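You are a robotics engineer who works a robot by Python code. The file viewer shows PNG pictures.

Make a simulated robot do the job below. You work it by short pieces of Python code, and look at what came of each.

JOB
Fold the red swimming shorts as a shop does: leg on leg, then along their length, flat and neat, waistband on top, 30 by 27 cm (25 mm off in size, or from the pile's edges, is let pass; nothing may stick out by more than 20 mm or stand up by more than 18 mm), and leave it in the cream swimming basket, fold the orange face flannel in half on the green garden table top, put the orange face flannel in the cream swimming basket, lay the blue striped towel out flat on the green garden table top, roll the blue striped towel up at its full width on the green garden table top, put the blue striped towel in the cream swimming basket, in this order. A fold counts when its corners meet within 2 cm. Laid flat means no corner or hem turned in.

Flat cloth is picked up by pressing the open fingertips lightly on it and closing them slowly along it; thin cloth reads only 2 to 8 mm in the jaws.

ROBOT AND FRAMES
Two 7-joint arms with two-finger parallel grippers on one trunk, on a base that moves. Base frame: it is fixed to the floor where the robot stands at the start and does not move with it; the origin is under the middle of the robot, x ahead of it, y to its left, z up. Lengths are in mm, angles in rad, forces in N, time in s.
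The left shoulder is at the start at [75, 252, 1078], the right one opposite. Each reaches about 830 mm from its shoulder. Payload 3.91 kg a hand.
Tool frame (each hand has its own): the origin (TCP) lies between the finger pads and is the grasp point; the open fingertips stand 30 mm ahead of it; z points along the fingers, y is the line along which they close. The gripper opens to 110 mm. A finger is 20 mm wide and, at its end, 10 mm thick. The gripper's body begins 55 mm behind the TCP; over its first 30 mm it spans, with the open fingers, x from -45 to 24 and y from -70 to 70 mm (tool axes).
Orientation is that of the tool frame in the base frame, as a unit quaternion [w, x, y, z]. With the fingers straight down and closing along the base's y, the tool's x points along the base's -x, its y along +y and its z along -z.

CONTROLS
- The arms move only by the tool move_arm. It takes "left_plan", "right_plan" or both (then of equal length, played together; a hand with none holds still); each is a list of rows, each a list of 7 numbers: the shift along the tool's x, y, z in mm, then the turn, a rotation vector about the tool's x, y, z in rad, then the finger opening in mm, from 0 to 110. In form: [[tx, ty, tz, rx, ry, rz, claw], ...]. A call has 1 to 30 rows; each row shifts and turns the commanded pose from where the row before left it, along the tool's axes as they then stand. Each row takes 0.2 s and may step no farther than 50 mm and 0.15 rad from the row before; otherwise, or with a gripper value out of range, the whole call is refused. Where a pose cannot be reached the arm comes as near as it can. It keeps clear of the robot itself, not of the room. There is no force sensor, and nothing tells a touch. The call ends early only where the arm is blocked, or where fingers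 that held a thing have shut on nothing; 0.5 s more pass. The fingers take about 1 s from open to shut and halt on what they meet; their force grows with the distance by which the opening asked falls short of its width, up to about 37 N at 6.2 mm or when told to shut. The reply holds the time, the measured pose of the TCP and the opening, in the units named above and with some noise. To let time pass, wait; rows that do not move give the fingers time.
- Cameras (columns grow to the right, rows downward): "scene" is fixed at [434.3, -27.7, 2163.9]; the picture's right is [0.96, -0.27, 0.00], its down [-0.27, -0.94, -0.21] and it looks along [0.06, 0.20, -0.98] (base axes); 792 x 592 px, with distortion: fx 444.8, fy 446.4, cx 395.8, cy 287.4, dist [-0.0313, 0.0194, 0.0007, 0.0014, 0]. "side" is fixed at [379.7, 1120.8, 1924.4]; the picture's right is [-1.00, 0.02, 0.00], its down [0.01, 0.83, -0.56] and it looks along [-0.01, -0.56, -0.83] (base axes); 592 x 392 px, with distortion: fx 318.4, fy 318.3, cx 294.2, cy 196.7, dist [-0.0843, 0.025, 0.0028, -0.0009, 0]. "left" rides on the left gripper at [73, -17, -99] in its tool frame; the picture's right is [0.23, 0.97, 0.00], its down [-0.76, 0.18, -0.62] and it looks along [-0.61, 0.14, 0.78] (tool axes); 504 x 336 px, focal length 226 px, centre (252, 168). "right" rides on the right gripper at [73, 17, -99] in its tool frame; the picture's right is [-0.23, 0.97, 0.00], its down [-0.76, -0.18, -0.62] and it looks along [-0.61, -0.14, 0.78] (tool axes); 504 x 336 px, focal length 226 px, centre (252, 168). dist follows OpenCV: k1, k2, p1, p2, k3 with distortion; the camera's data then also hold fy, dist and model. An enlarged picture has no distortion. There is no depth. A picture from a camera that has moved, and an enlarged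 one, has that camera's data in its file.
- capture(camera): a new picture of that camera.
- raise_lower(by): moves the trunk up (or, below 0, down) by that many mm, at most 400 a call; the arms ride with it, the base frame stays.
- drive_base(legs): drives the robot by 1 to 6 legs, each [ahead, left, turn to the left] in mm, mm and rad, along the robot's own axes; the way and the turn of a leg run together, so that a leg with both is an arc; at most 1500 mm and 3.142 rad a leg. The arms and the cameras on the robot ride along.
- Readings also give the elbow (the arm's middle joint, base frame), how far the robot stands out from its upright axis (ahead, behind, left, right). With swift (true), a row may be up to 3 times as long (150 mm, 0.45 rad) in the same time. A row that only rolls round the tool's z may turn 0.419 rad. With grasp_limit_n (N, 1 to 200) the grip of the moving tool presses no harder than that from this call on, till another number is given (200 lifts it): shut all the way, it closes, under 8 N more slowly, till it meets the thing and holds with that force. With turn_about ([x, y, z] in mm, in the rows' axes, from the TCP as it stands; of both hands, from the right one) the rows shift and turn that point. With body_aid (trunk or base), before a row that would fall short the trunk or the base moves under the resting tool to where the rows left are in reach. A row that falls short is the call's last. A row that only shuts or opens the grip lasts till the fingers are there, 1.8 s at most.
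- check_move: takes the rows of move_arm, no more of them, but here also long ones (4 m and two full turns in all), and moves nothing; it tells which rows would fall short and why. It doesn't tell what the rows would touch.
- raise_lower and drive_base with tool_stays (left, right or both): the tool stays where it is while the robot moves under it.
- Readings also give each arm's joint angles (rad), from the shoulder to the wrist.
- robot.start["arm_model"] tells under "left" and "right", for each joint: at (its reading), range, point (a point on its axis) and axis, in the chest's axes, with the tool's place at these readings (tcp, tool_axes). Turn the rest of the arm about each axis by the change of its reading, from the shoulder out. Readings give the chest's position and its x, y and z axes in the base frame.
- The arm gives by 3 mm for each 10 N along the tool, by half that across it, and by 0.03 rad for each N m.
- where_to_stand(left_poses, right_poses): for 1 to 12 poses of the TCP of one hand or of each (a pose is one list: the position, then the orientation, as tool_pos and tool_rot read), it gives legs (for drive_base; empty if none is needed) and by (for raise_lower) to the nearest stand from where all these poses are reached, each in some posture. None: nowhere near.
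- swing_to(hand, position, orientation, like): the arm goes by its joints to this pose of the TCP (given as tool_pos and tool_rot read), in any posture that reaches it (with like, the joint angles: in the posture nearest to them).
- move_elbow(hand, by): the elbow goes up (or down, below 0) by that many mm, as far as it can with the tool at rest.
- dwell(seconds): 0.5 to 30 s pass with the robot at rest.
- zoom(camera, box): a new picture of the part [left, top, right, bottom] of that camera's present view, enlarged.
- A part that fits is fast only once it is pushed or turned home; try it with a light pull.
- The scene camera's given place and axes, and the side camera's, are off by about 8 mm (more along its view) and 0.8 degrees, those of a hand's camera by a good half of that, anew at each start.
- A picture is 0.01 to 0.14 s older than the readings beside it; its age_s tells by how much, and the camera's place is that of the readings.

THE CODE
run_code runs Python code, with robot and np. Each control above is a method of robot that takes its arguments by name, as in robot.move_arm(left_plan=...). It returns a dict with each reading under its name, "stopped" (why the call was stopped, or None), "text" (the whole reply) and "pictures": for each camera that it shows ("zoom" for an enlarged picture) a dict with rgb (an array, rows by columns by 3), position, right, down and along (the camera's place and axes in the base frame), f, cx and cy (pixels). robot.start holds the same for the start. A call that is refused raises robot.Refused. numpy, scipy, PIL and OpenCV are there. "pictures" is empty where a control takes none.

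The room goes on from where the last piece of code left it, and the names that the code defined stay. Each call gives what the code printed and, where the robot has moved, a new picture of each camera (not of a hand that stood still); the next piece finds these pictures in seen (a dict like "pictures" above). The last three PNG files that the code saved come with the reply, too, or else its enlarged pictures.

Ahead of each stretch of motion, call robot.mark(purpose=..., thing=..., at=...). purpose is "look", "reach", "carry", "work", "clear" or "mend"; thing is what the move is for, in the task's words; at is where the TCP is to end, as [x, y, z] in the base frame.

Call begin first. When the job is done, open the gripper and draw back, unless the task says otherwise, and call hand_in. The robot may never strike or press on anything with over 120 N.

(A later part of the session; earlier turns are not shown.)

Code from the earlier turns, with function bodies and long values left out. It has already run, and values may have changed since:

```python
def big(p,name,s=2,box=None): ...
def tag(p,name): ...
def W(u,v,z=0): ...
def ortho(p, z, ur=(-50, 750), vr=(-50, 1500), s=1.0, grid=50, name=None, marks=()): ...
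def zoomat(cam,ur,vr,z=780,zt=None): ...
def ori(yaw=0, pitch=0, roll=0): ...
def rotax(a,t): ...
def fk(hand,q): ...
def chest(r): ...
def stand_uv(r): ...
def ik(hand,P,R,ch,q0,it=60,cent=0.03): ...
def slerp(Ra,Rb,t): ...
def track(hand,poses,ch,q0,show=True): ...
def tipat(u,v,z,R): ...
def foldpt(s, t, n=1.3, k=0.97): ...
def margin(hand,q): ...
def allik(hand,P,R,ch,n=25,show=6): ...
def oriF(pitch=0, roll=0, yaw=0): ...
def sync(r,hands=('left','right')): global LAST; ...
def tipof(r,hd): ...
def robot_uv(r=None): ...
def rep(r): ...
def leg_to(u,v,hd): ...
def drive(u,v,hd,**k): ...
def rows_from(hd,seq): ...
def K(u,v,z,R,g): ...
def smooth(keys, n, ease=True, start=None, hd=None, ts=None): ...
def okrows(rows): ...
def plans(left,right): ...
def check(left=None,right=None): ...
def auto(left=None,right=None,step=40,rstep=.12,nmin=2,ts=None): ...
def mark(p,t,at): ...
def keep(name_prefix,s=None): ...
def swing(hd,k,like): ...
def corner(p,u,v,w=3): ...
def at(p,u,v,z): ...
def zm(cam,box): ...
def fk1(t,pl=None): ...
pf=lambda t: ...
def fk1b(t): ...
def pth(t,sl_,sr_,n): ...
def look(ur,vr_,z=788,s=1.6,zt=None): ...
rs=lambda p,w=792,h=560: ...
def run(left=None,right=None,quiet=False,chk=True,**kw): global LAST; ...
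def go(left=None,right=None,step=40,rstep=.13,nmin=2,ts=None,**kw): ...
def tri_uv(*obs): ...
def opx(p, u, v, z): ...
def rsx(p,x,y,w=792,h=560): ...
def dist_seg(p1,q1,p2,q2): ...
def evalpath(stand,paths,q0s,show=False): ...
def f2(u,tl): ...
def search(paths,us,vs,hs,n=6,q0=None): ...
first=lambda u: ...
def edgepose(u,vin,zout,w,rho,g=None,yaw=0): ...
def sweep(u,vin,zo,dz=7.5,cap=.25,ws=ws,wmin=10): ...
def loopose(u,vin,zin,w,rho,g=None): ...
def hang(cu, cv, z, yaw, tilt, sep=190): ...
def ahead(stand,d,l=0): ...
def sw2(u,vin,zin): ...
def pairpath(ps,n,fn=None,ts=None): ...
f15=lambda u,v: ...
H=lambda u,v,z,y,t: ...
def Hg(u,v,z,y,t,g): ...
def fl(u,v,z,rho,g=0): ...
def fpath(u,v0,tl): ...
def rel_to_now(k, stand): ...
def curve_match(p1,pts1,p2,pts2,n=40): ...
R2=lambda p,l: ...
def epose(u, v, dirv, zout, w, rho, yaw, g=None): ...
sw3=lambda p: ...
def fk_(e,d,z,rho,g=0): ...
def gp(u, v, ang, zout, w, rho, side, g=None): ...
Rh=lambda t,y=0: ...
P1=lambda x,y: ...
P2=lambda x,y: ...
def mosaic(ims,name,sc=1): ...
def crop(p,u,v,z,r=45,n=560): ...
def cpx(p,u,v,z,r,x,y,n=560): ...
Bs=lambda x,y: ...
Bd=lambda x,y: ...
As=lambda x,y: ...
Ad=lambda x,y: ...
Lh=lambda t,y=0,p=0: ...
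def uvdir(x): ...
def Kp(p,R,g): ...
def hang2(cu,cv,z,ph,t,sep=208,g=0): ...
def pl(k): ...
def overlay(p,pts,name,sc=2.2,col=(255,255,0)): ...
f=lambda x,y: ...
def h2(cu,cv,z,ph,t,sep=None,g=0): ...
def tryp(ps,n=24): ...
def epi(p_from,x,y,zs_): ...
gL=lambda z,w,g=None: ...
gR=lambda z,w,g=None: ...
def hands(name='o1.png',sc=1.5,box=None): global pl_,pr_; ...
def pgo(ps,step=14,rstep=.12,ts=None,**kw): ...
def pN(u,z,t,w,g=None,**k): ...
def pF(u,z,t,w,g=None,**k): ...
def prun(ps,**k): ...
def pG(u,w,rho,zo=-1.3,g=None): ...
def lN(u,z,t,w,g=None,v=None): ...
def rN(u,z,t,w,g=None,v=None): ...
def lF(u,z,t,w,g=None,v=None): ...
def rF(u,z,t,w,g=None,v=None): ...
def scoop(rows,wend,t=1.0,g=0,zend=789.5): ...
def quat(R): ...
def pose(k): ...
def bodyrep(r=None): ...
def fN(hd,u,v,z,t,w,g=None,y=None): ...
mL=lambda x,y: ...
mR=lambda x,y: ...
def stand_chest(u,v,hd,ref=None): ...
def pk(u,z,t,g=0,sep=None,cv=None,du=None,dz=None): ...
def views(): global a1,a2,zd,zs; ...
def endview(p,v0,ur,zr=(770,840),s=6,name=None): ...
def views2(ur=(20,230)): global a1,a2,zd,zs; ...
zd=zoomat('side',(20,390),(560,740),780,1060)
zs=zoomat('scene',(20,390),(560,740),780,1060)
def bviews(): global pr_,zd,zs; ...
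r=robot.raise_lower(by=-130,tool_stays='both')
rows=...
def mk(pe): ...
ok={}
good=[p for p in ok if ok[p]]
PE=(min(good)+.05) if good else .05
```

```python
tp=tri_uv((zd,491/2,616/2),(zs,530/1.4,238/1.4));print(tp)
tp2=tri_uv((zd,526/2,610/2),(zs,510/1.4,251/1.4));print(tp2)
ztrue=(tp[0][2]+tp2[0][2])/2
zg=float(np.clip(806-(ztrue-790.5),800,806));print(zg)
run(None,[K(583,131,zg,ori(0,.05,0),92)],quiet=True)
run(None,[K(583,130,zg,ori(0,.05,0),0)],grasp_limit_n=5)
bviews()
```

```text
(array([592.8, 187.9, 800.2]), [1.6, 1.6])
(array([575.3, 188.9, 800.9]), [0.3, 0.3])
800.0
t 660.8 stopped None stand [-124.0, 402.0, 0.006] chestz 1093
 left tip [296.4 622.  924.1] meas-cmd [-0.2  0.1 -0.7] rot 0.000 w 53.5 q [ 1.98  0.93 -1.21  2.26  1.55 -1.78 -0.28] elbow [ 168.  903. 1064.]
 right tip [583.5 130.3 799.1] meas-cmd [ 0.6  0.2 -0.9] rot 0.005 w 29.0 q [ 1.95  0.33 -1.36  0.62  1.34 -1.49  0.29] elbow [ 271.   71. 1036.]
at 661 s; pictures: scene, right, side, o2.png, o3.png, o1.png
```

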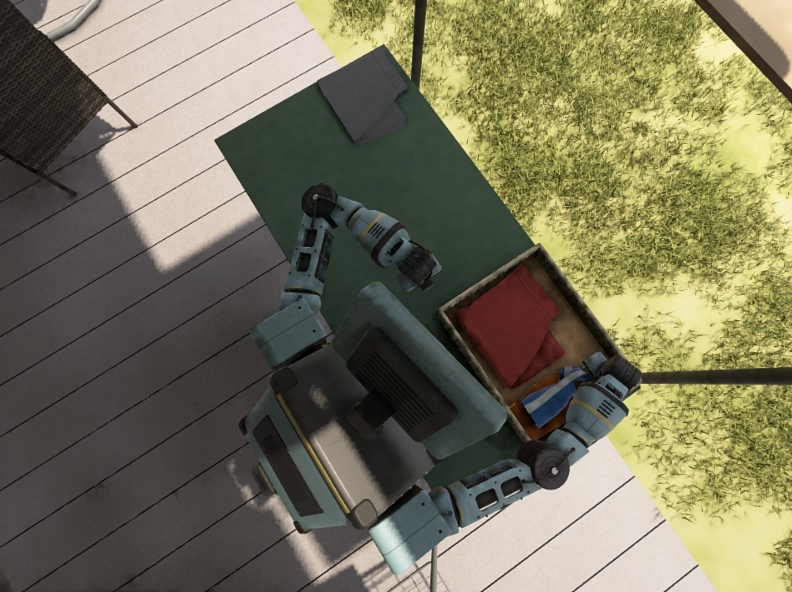

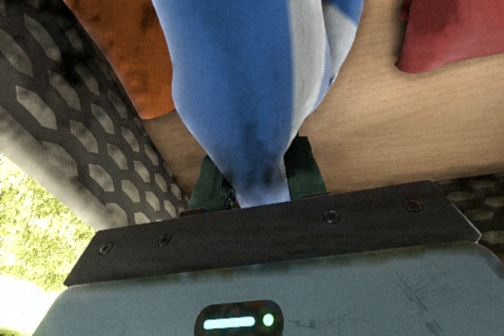

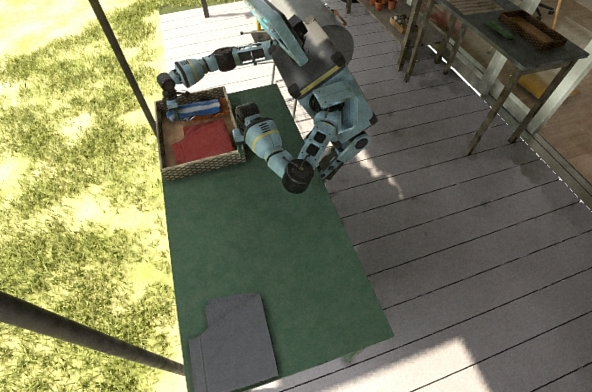

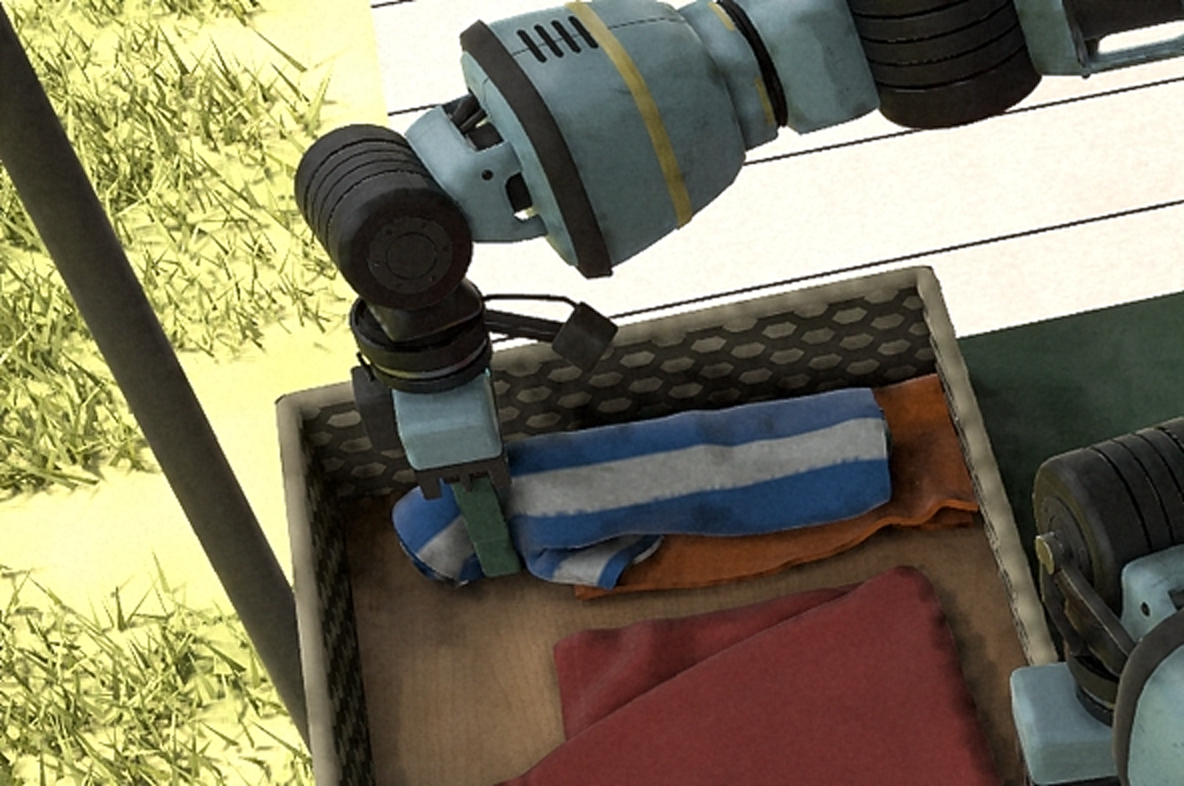

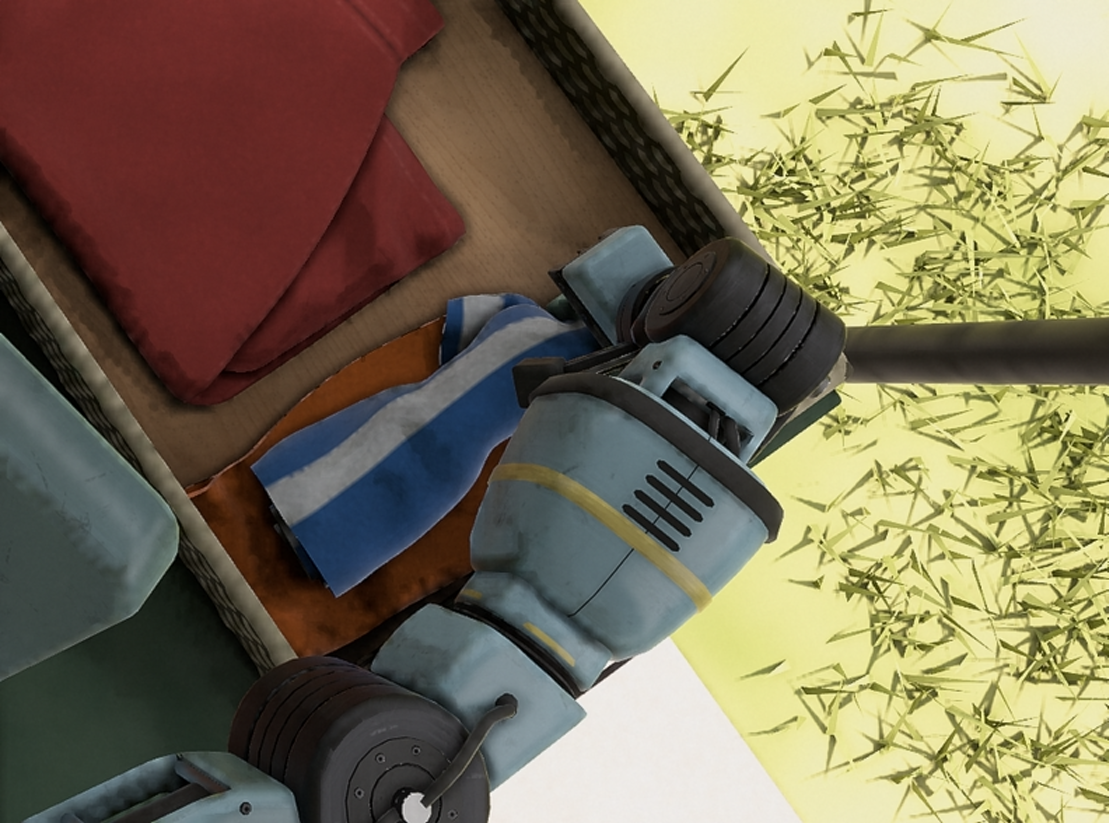

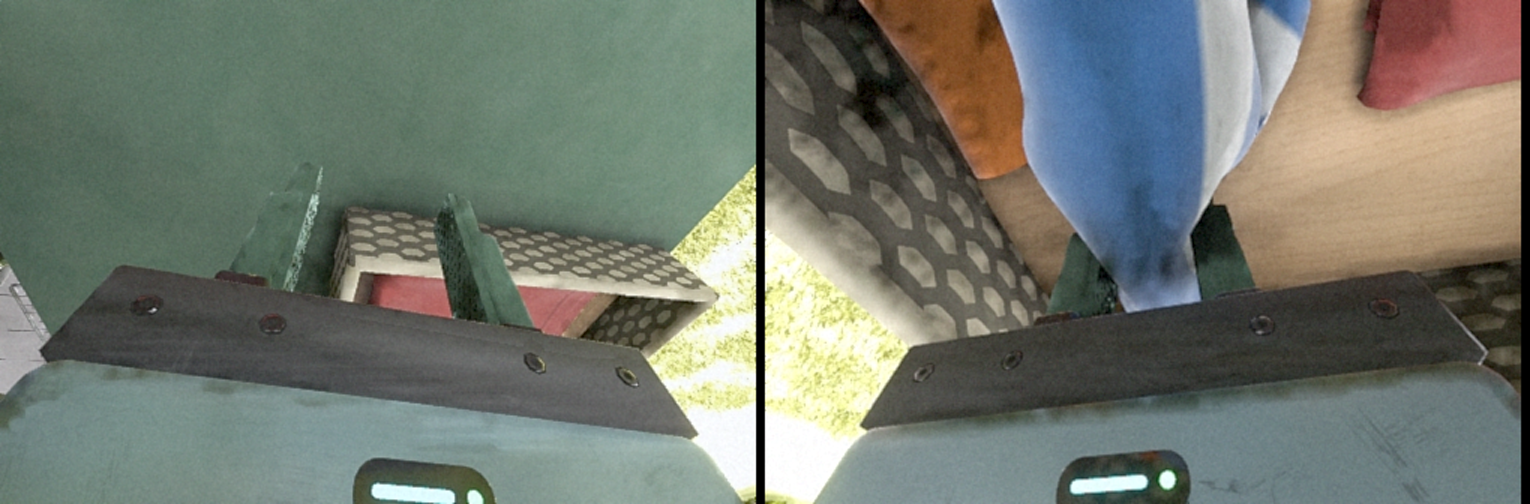

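```python
mark('mend','blue striped towel',W(612,155,801))
run(None,[K(u_,v_,z_,ori(0,p_,0),0) for u_,v_,z_,p_ in [(592,130,801,.18),(601,130,806,.32),(610,130,815,.46),(616,130,829,.57),(620,129,845,.65),(621,126,861,.71),(620,122,873,.74)]])
bviews()
z9=zoomat('side',(320,670),(70,210),785,900);big(z9,'o2.png',2.4)
```

```text
t 662.8 stopped None stand [-124.0, 402.0, 0.008] chestz 1092
 left tip [296.6 622.1 924. ] meas-cmd [ 0.1  0.2 -0.8] rot 0.000 w 53.5 q [ 1.98  0.93 -1.21  2.26  1.56 -1.78 -0.28] elbow [ 168.  903. 1064.]
 right tip [620.2 121.8 871.4] meas-cmd [ 0.2 -0.2 -1.7] rot 0.006 w 25.9 q [ 1.91  0.72 -1.4   1.42  0.9  -1.03  0.83] elbow [ 215.  -49. 1033.]
at 663 s; pictures: scene, right, side, o3.png, o1.png, o2.png
```

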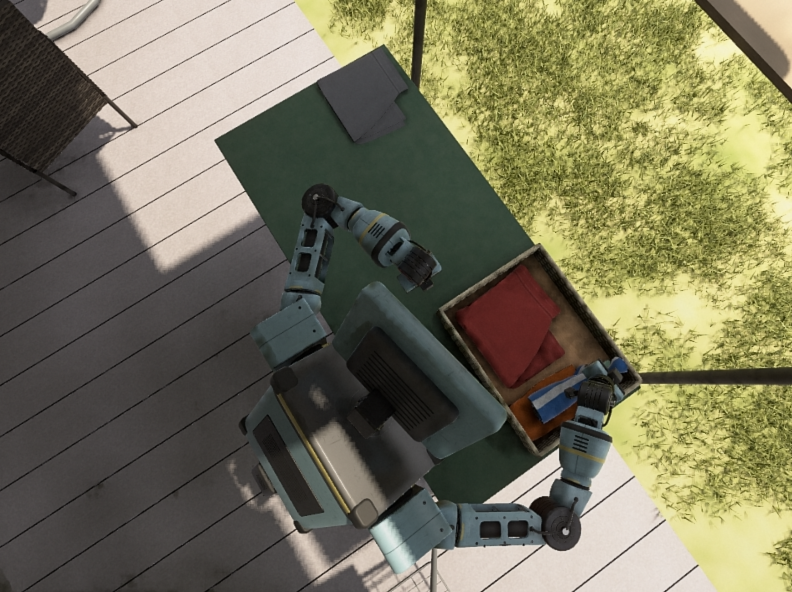

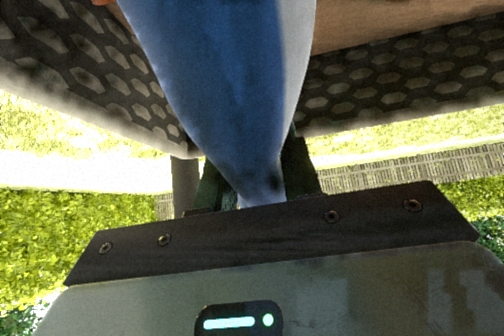

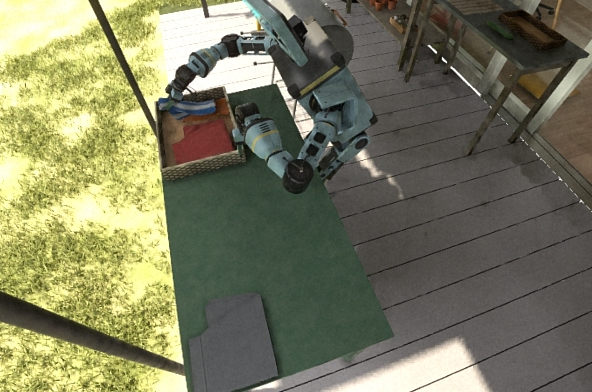

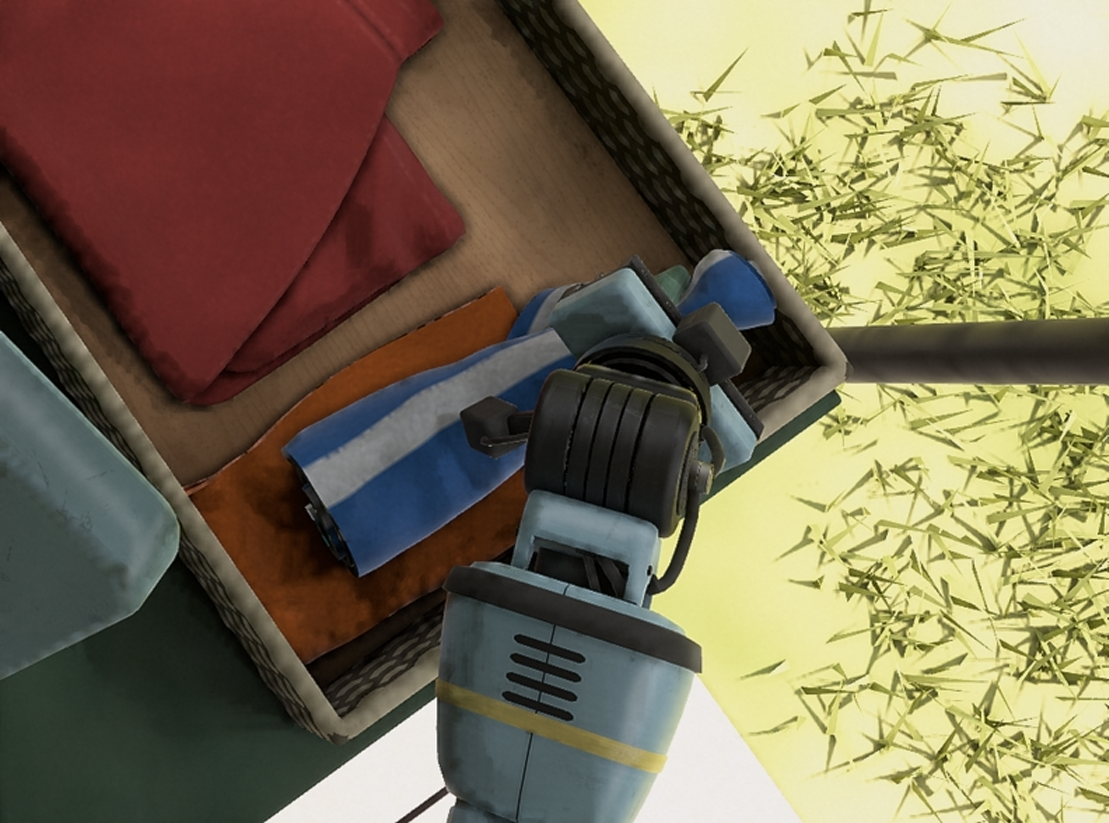

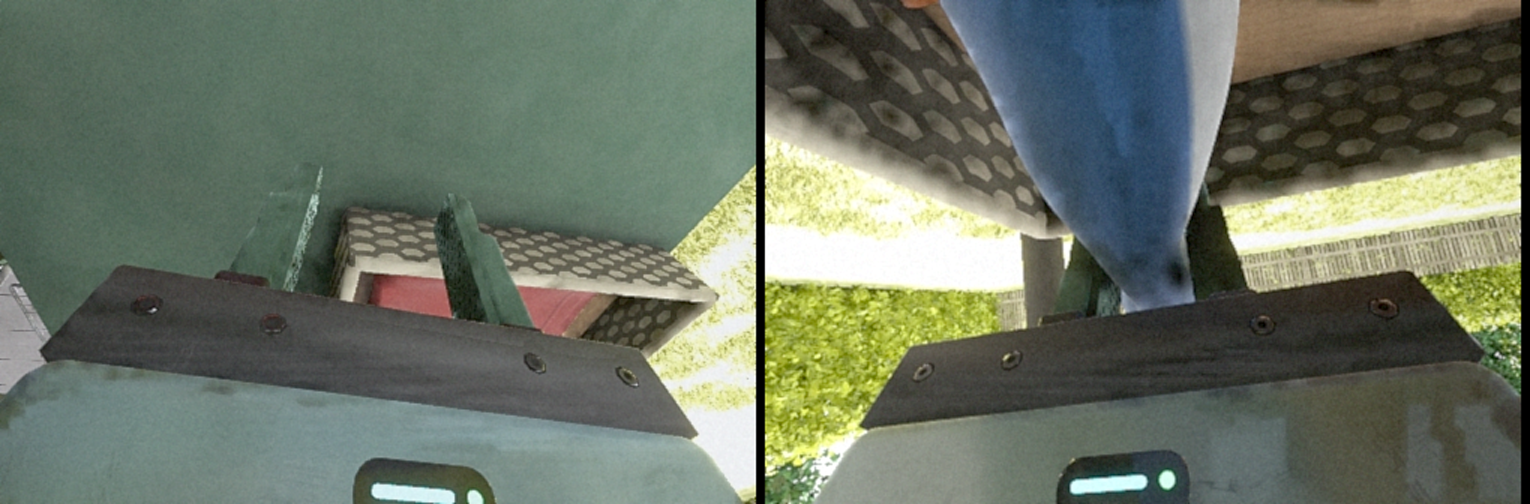

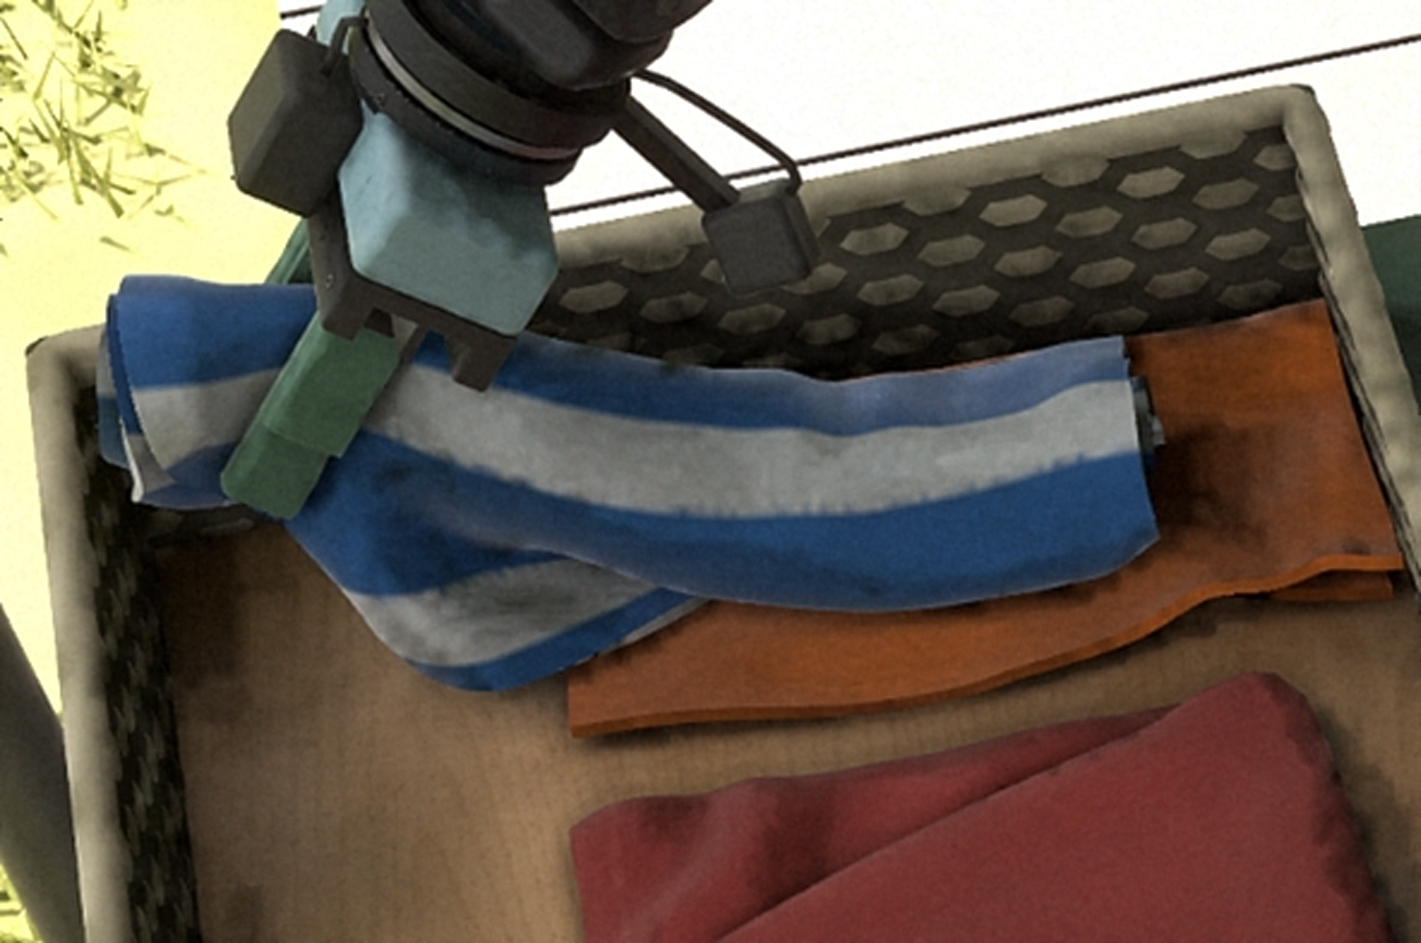

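```python
S9=2.4
for nm,pa,pb in [('near s384',(1131,379),(320,504)),('near s409',(1143,452),(302,469)),('near top-front',(1122,337),(359,575)),('far s384',(133,388),(729,253)),('far top-front',(122,280),(776,310)),('lobe',(490,690),(528,305)),('fl FL',(573,728),(500,287))]:
    print(nm,tri_uv((z9,pa[0]/S9,pa[1]/S9),(zs,pb[0]/1.4,pb[1]/1.4)))
print('far inner',[at(z9,100/S9,420/S9,z_) for z_ in (865,880,895)])
print('lobe',[at(z9,490/S9,690/S9,z_) for z_ in (790,800,810,820)],[at(zs,528/1.4,305/1.4,z_) for z_ in (790,810)])
z8=zoomat('scene',(500,690),(60,210),785,900);big(z8,'o3.png',1.5)
z7=zoomat('side',(500,690),(90,200),785,900);big(z7,'o2.png',2.4)
```

```text
near s384 (array([377.1, 141.7, 848. ]), [1.0, 1.0])
near s409 (array([380.7, 161.7, 838.6]), [0.5, 0.5])
near top-front (array([376.9,  92. , 825. ]), [0.6, 0.6])
far s384 (array([639. , 139.1, 911.4]), [0.4, 0.4])
far top-front (array([637. , 102. , 919.2]), [0.1, 0.1])
lobe (array([573.6, 154.3, 795.3]), [6.6, 6.6])
fl FL (array([558.9, 173.8, 795. ]), [0.1, 0.1])
far inner [array([661.5,  86.5, 865. ]), array([657.5, 106.9, 880. ]), array([653.4, 127.3, 895. ])]
lobe [array([581. , 143.8, 790. ]), array([579.2, 156. , 800. ]), array([577.4, 168.2, 810. ]), array([575.6, 180.4, 820. ])] [array([568.6, 154.7, 790. ]), array([561.4, 158.6, 810. ])]
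at 663 s; pictures: o3.png, o2.png
```

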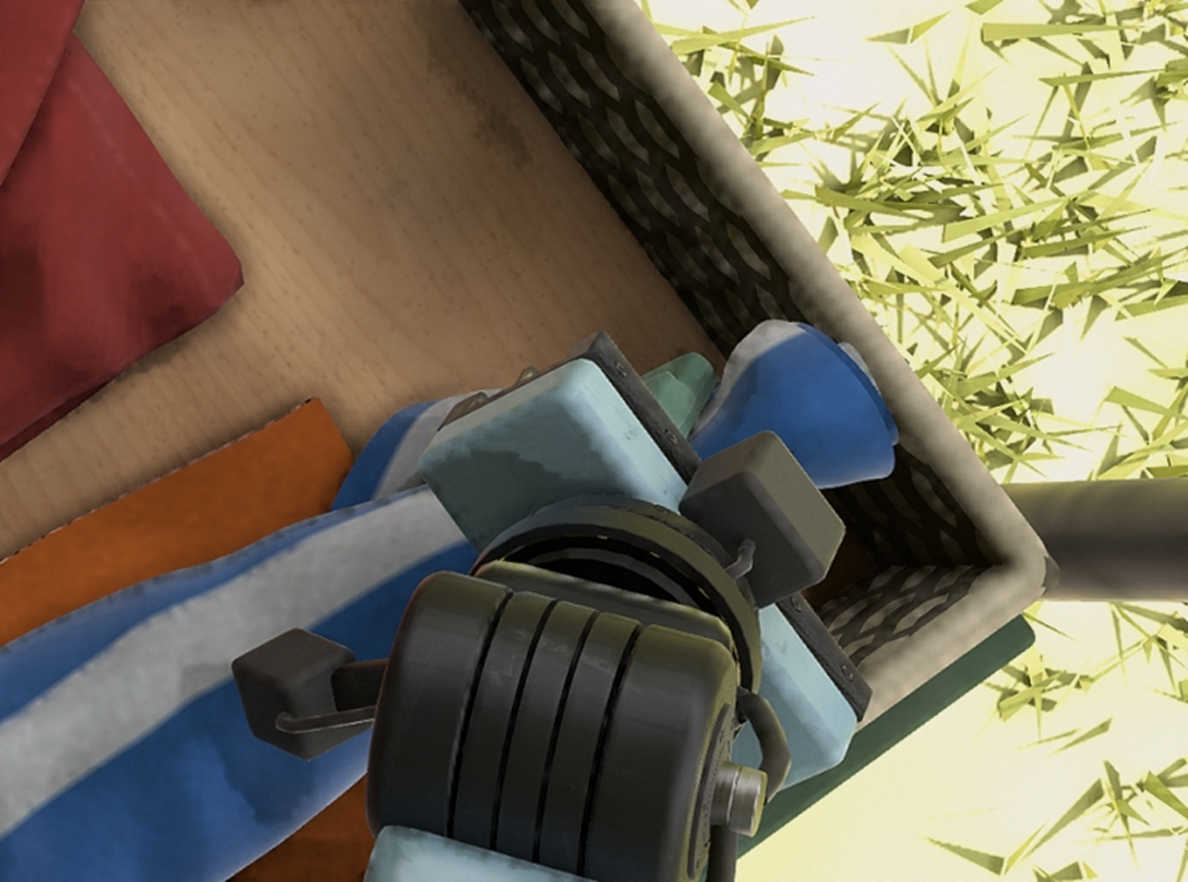

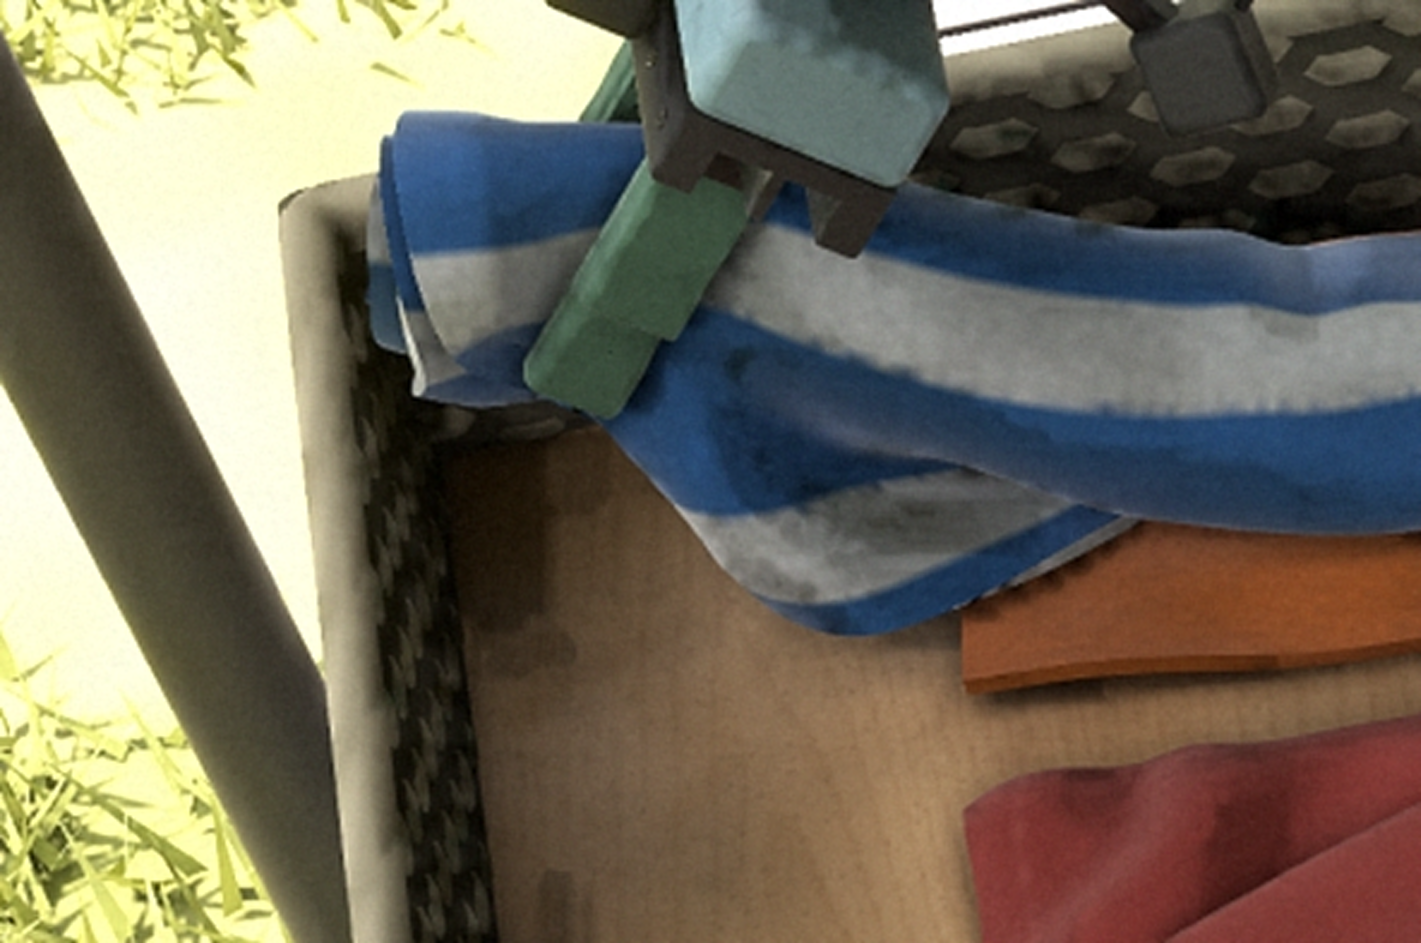

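```python
mark('carry','blue striped towel',W(619,160,802))
run(None,[K(u_,v_,z_,ori(y_,p_,0),0) for u_,v_,z_,p_,y_ in [(620,129,868,.73,.02),(620,140,859,.71,.05),(620,152,848,.67,.09),(619,163,836,.62,.12),(619,171,824,.56,.14),(619,174,814,.5,.15),(619,169,806,.45,.13),(619,161,802,.42,.11)]])
bviews()
z9=zoomat('side',(320,670),(70,210),785,900);big(z9,'o2.png',2.4)
```

```text
t 664.9 stopped None stand [-124.0, 402.0, 0.008] chestz 1093
 left tip [296.2 622.  924.1] meas-cmd [-0.4  0.1 -0.7] rot 0.000 w 53.5 q [ 1.98  0.93 -1.21  2.26  1.55 -1.78 -0.28] elbow [ 168.  903. 1064.]
 right tip [619.4 162.9 803.7] meas-cmd [0.3 1.8 1.7] rot 0.005 w 26.2 q [ 1.91  0.49 -1.42  1.03  1.2  -1.14  0.48] elbow [ 253.   20. 1024.]
at 665 s; pictures: scene, right, side, o3.png, o1.png, o2.png
```

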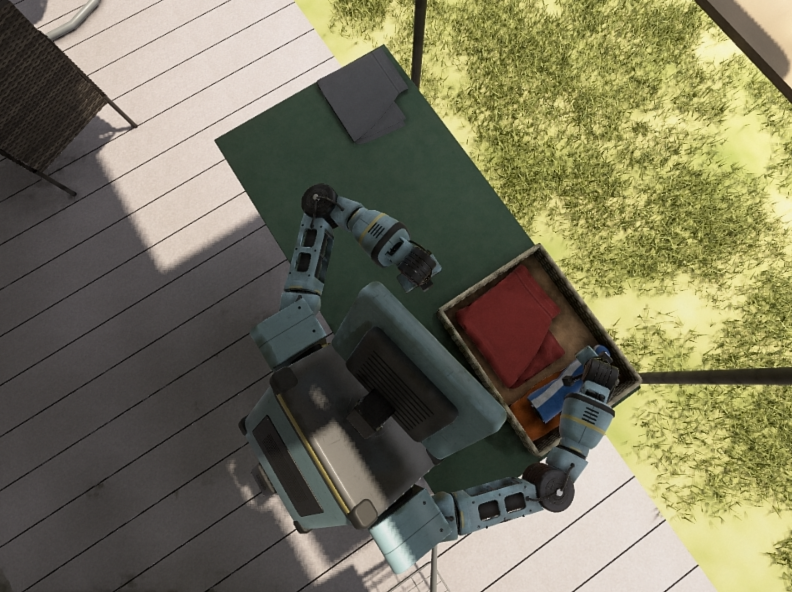

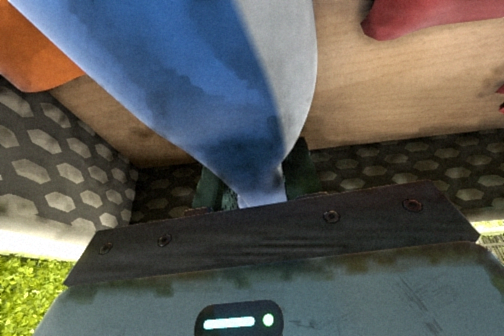

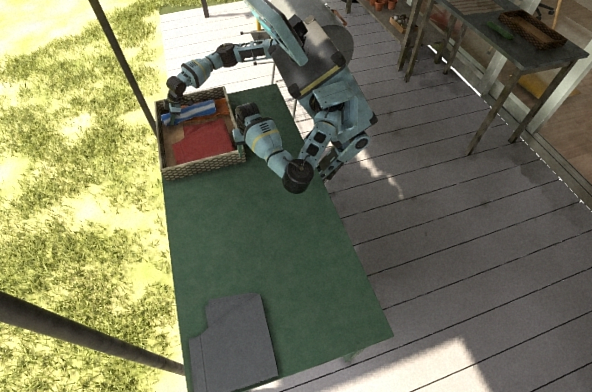

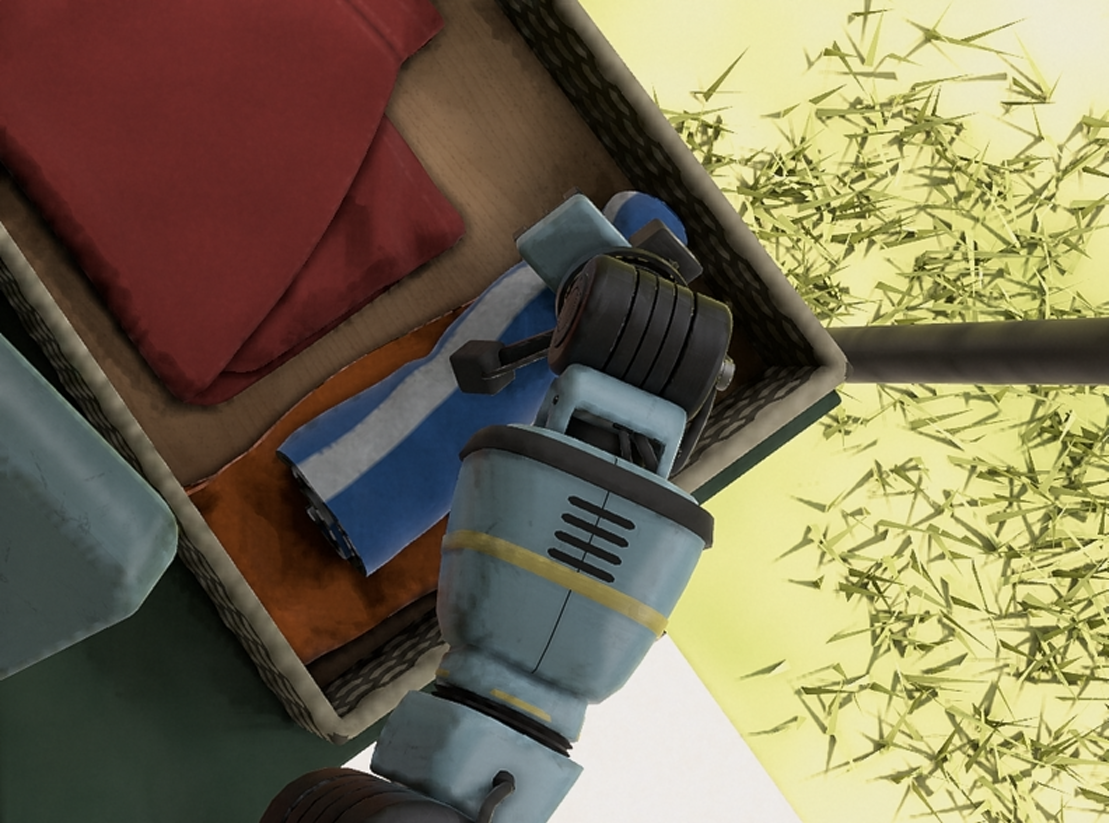

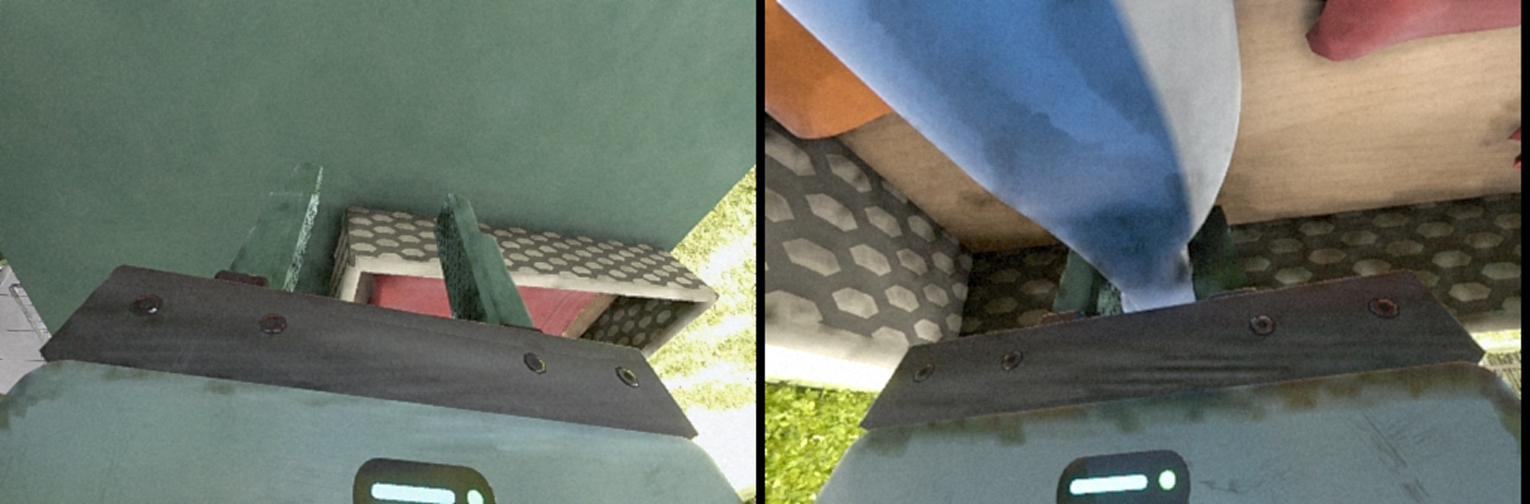

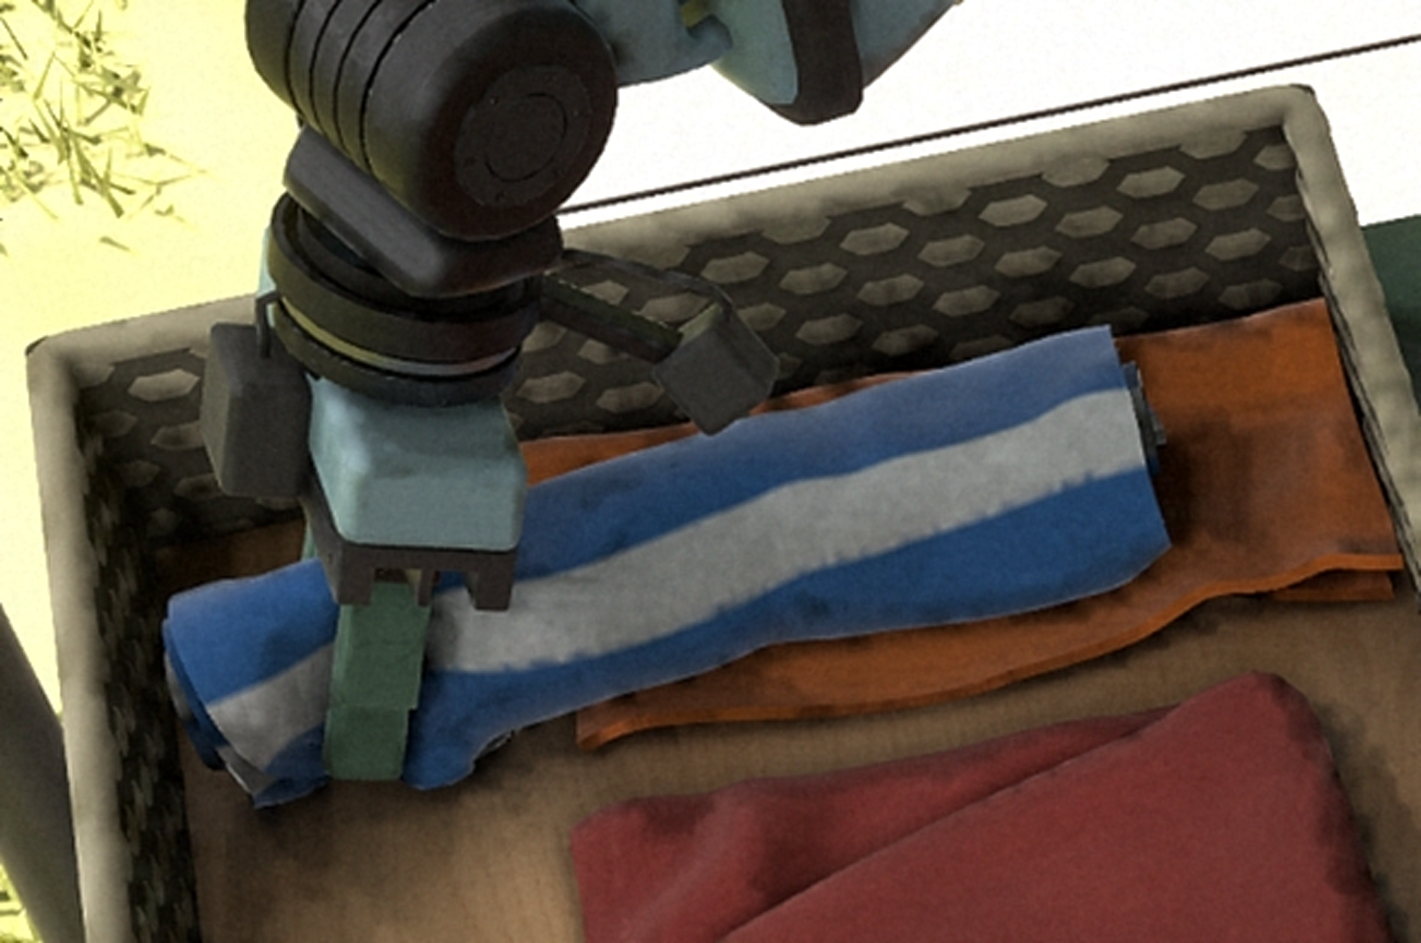

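```python
mark('clear','blue striped towel',W(410,70,1000))
rows=[K(u_,v_,z_,ori(y_,p_,0),w_) for u_,v_,z_,p_,y_,w_ in [(619,161,803,.42,.11,40),(619,161,804,.42,.11,58),(618,161,808,.42,.11,76),(614,161,820,.42,.11,90),(606,160,843,.42,.1,96),(595,158,872,.41,.09,96)]]
rows+=smooth([K(560,140,935,ori(.06,.38,0),96),K(485,105,985,ori(.03,.34,0),96),K(410,70,1000,ori(0,.3,0),96)],9,ease=False,start=rows[-1],ts=[.27,.62,1])
run(None,rows,grasp_limit_n=200)
r=robot.dwell(seconds=2)
zs=zoomat('scene',(290,700),(20,540),780,870);ortho(zs,800,(290,700),(20,540),2,name='o3.png',grid=50)
z9=zoomat('side',(300,680),(50,220),785,870);big(z9,'o2.png',2.4)
pr_=tag(robot.capture(camera='right')['pictures']['right'],'right');big(pr_,'o1.png',2.4)
```

```text
t 673.4 stopped None stand [-124.0, 402.0, 0.008] chestz 1092
 left tip [296.5 622.  924.3] meas-cmd [-0.1  0.  -0.5] rot 0.000 w 53.5 q [ 1.99  0.93 -1.21  2.26  1.56 -1.79 -0.28] elbow [ 167.  903. 1063.]
 right tip [410.4  69.9 998.4] meas-cmd [ 0.5 -0.2 -1.6] rot 0.009 w 95.9 q [ 2.21  1.08 -1.3   1.89  1.51 -1.68  0.81] elbow [ 133. -130. 1107.]
at 675 s; pictures: scene, right, side, o3.png, o2.png, o1.png
```

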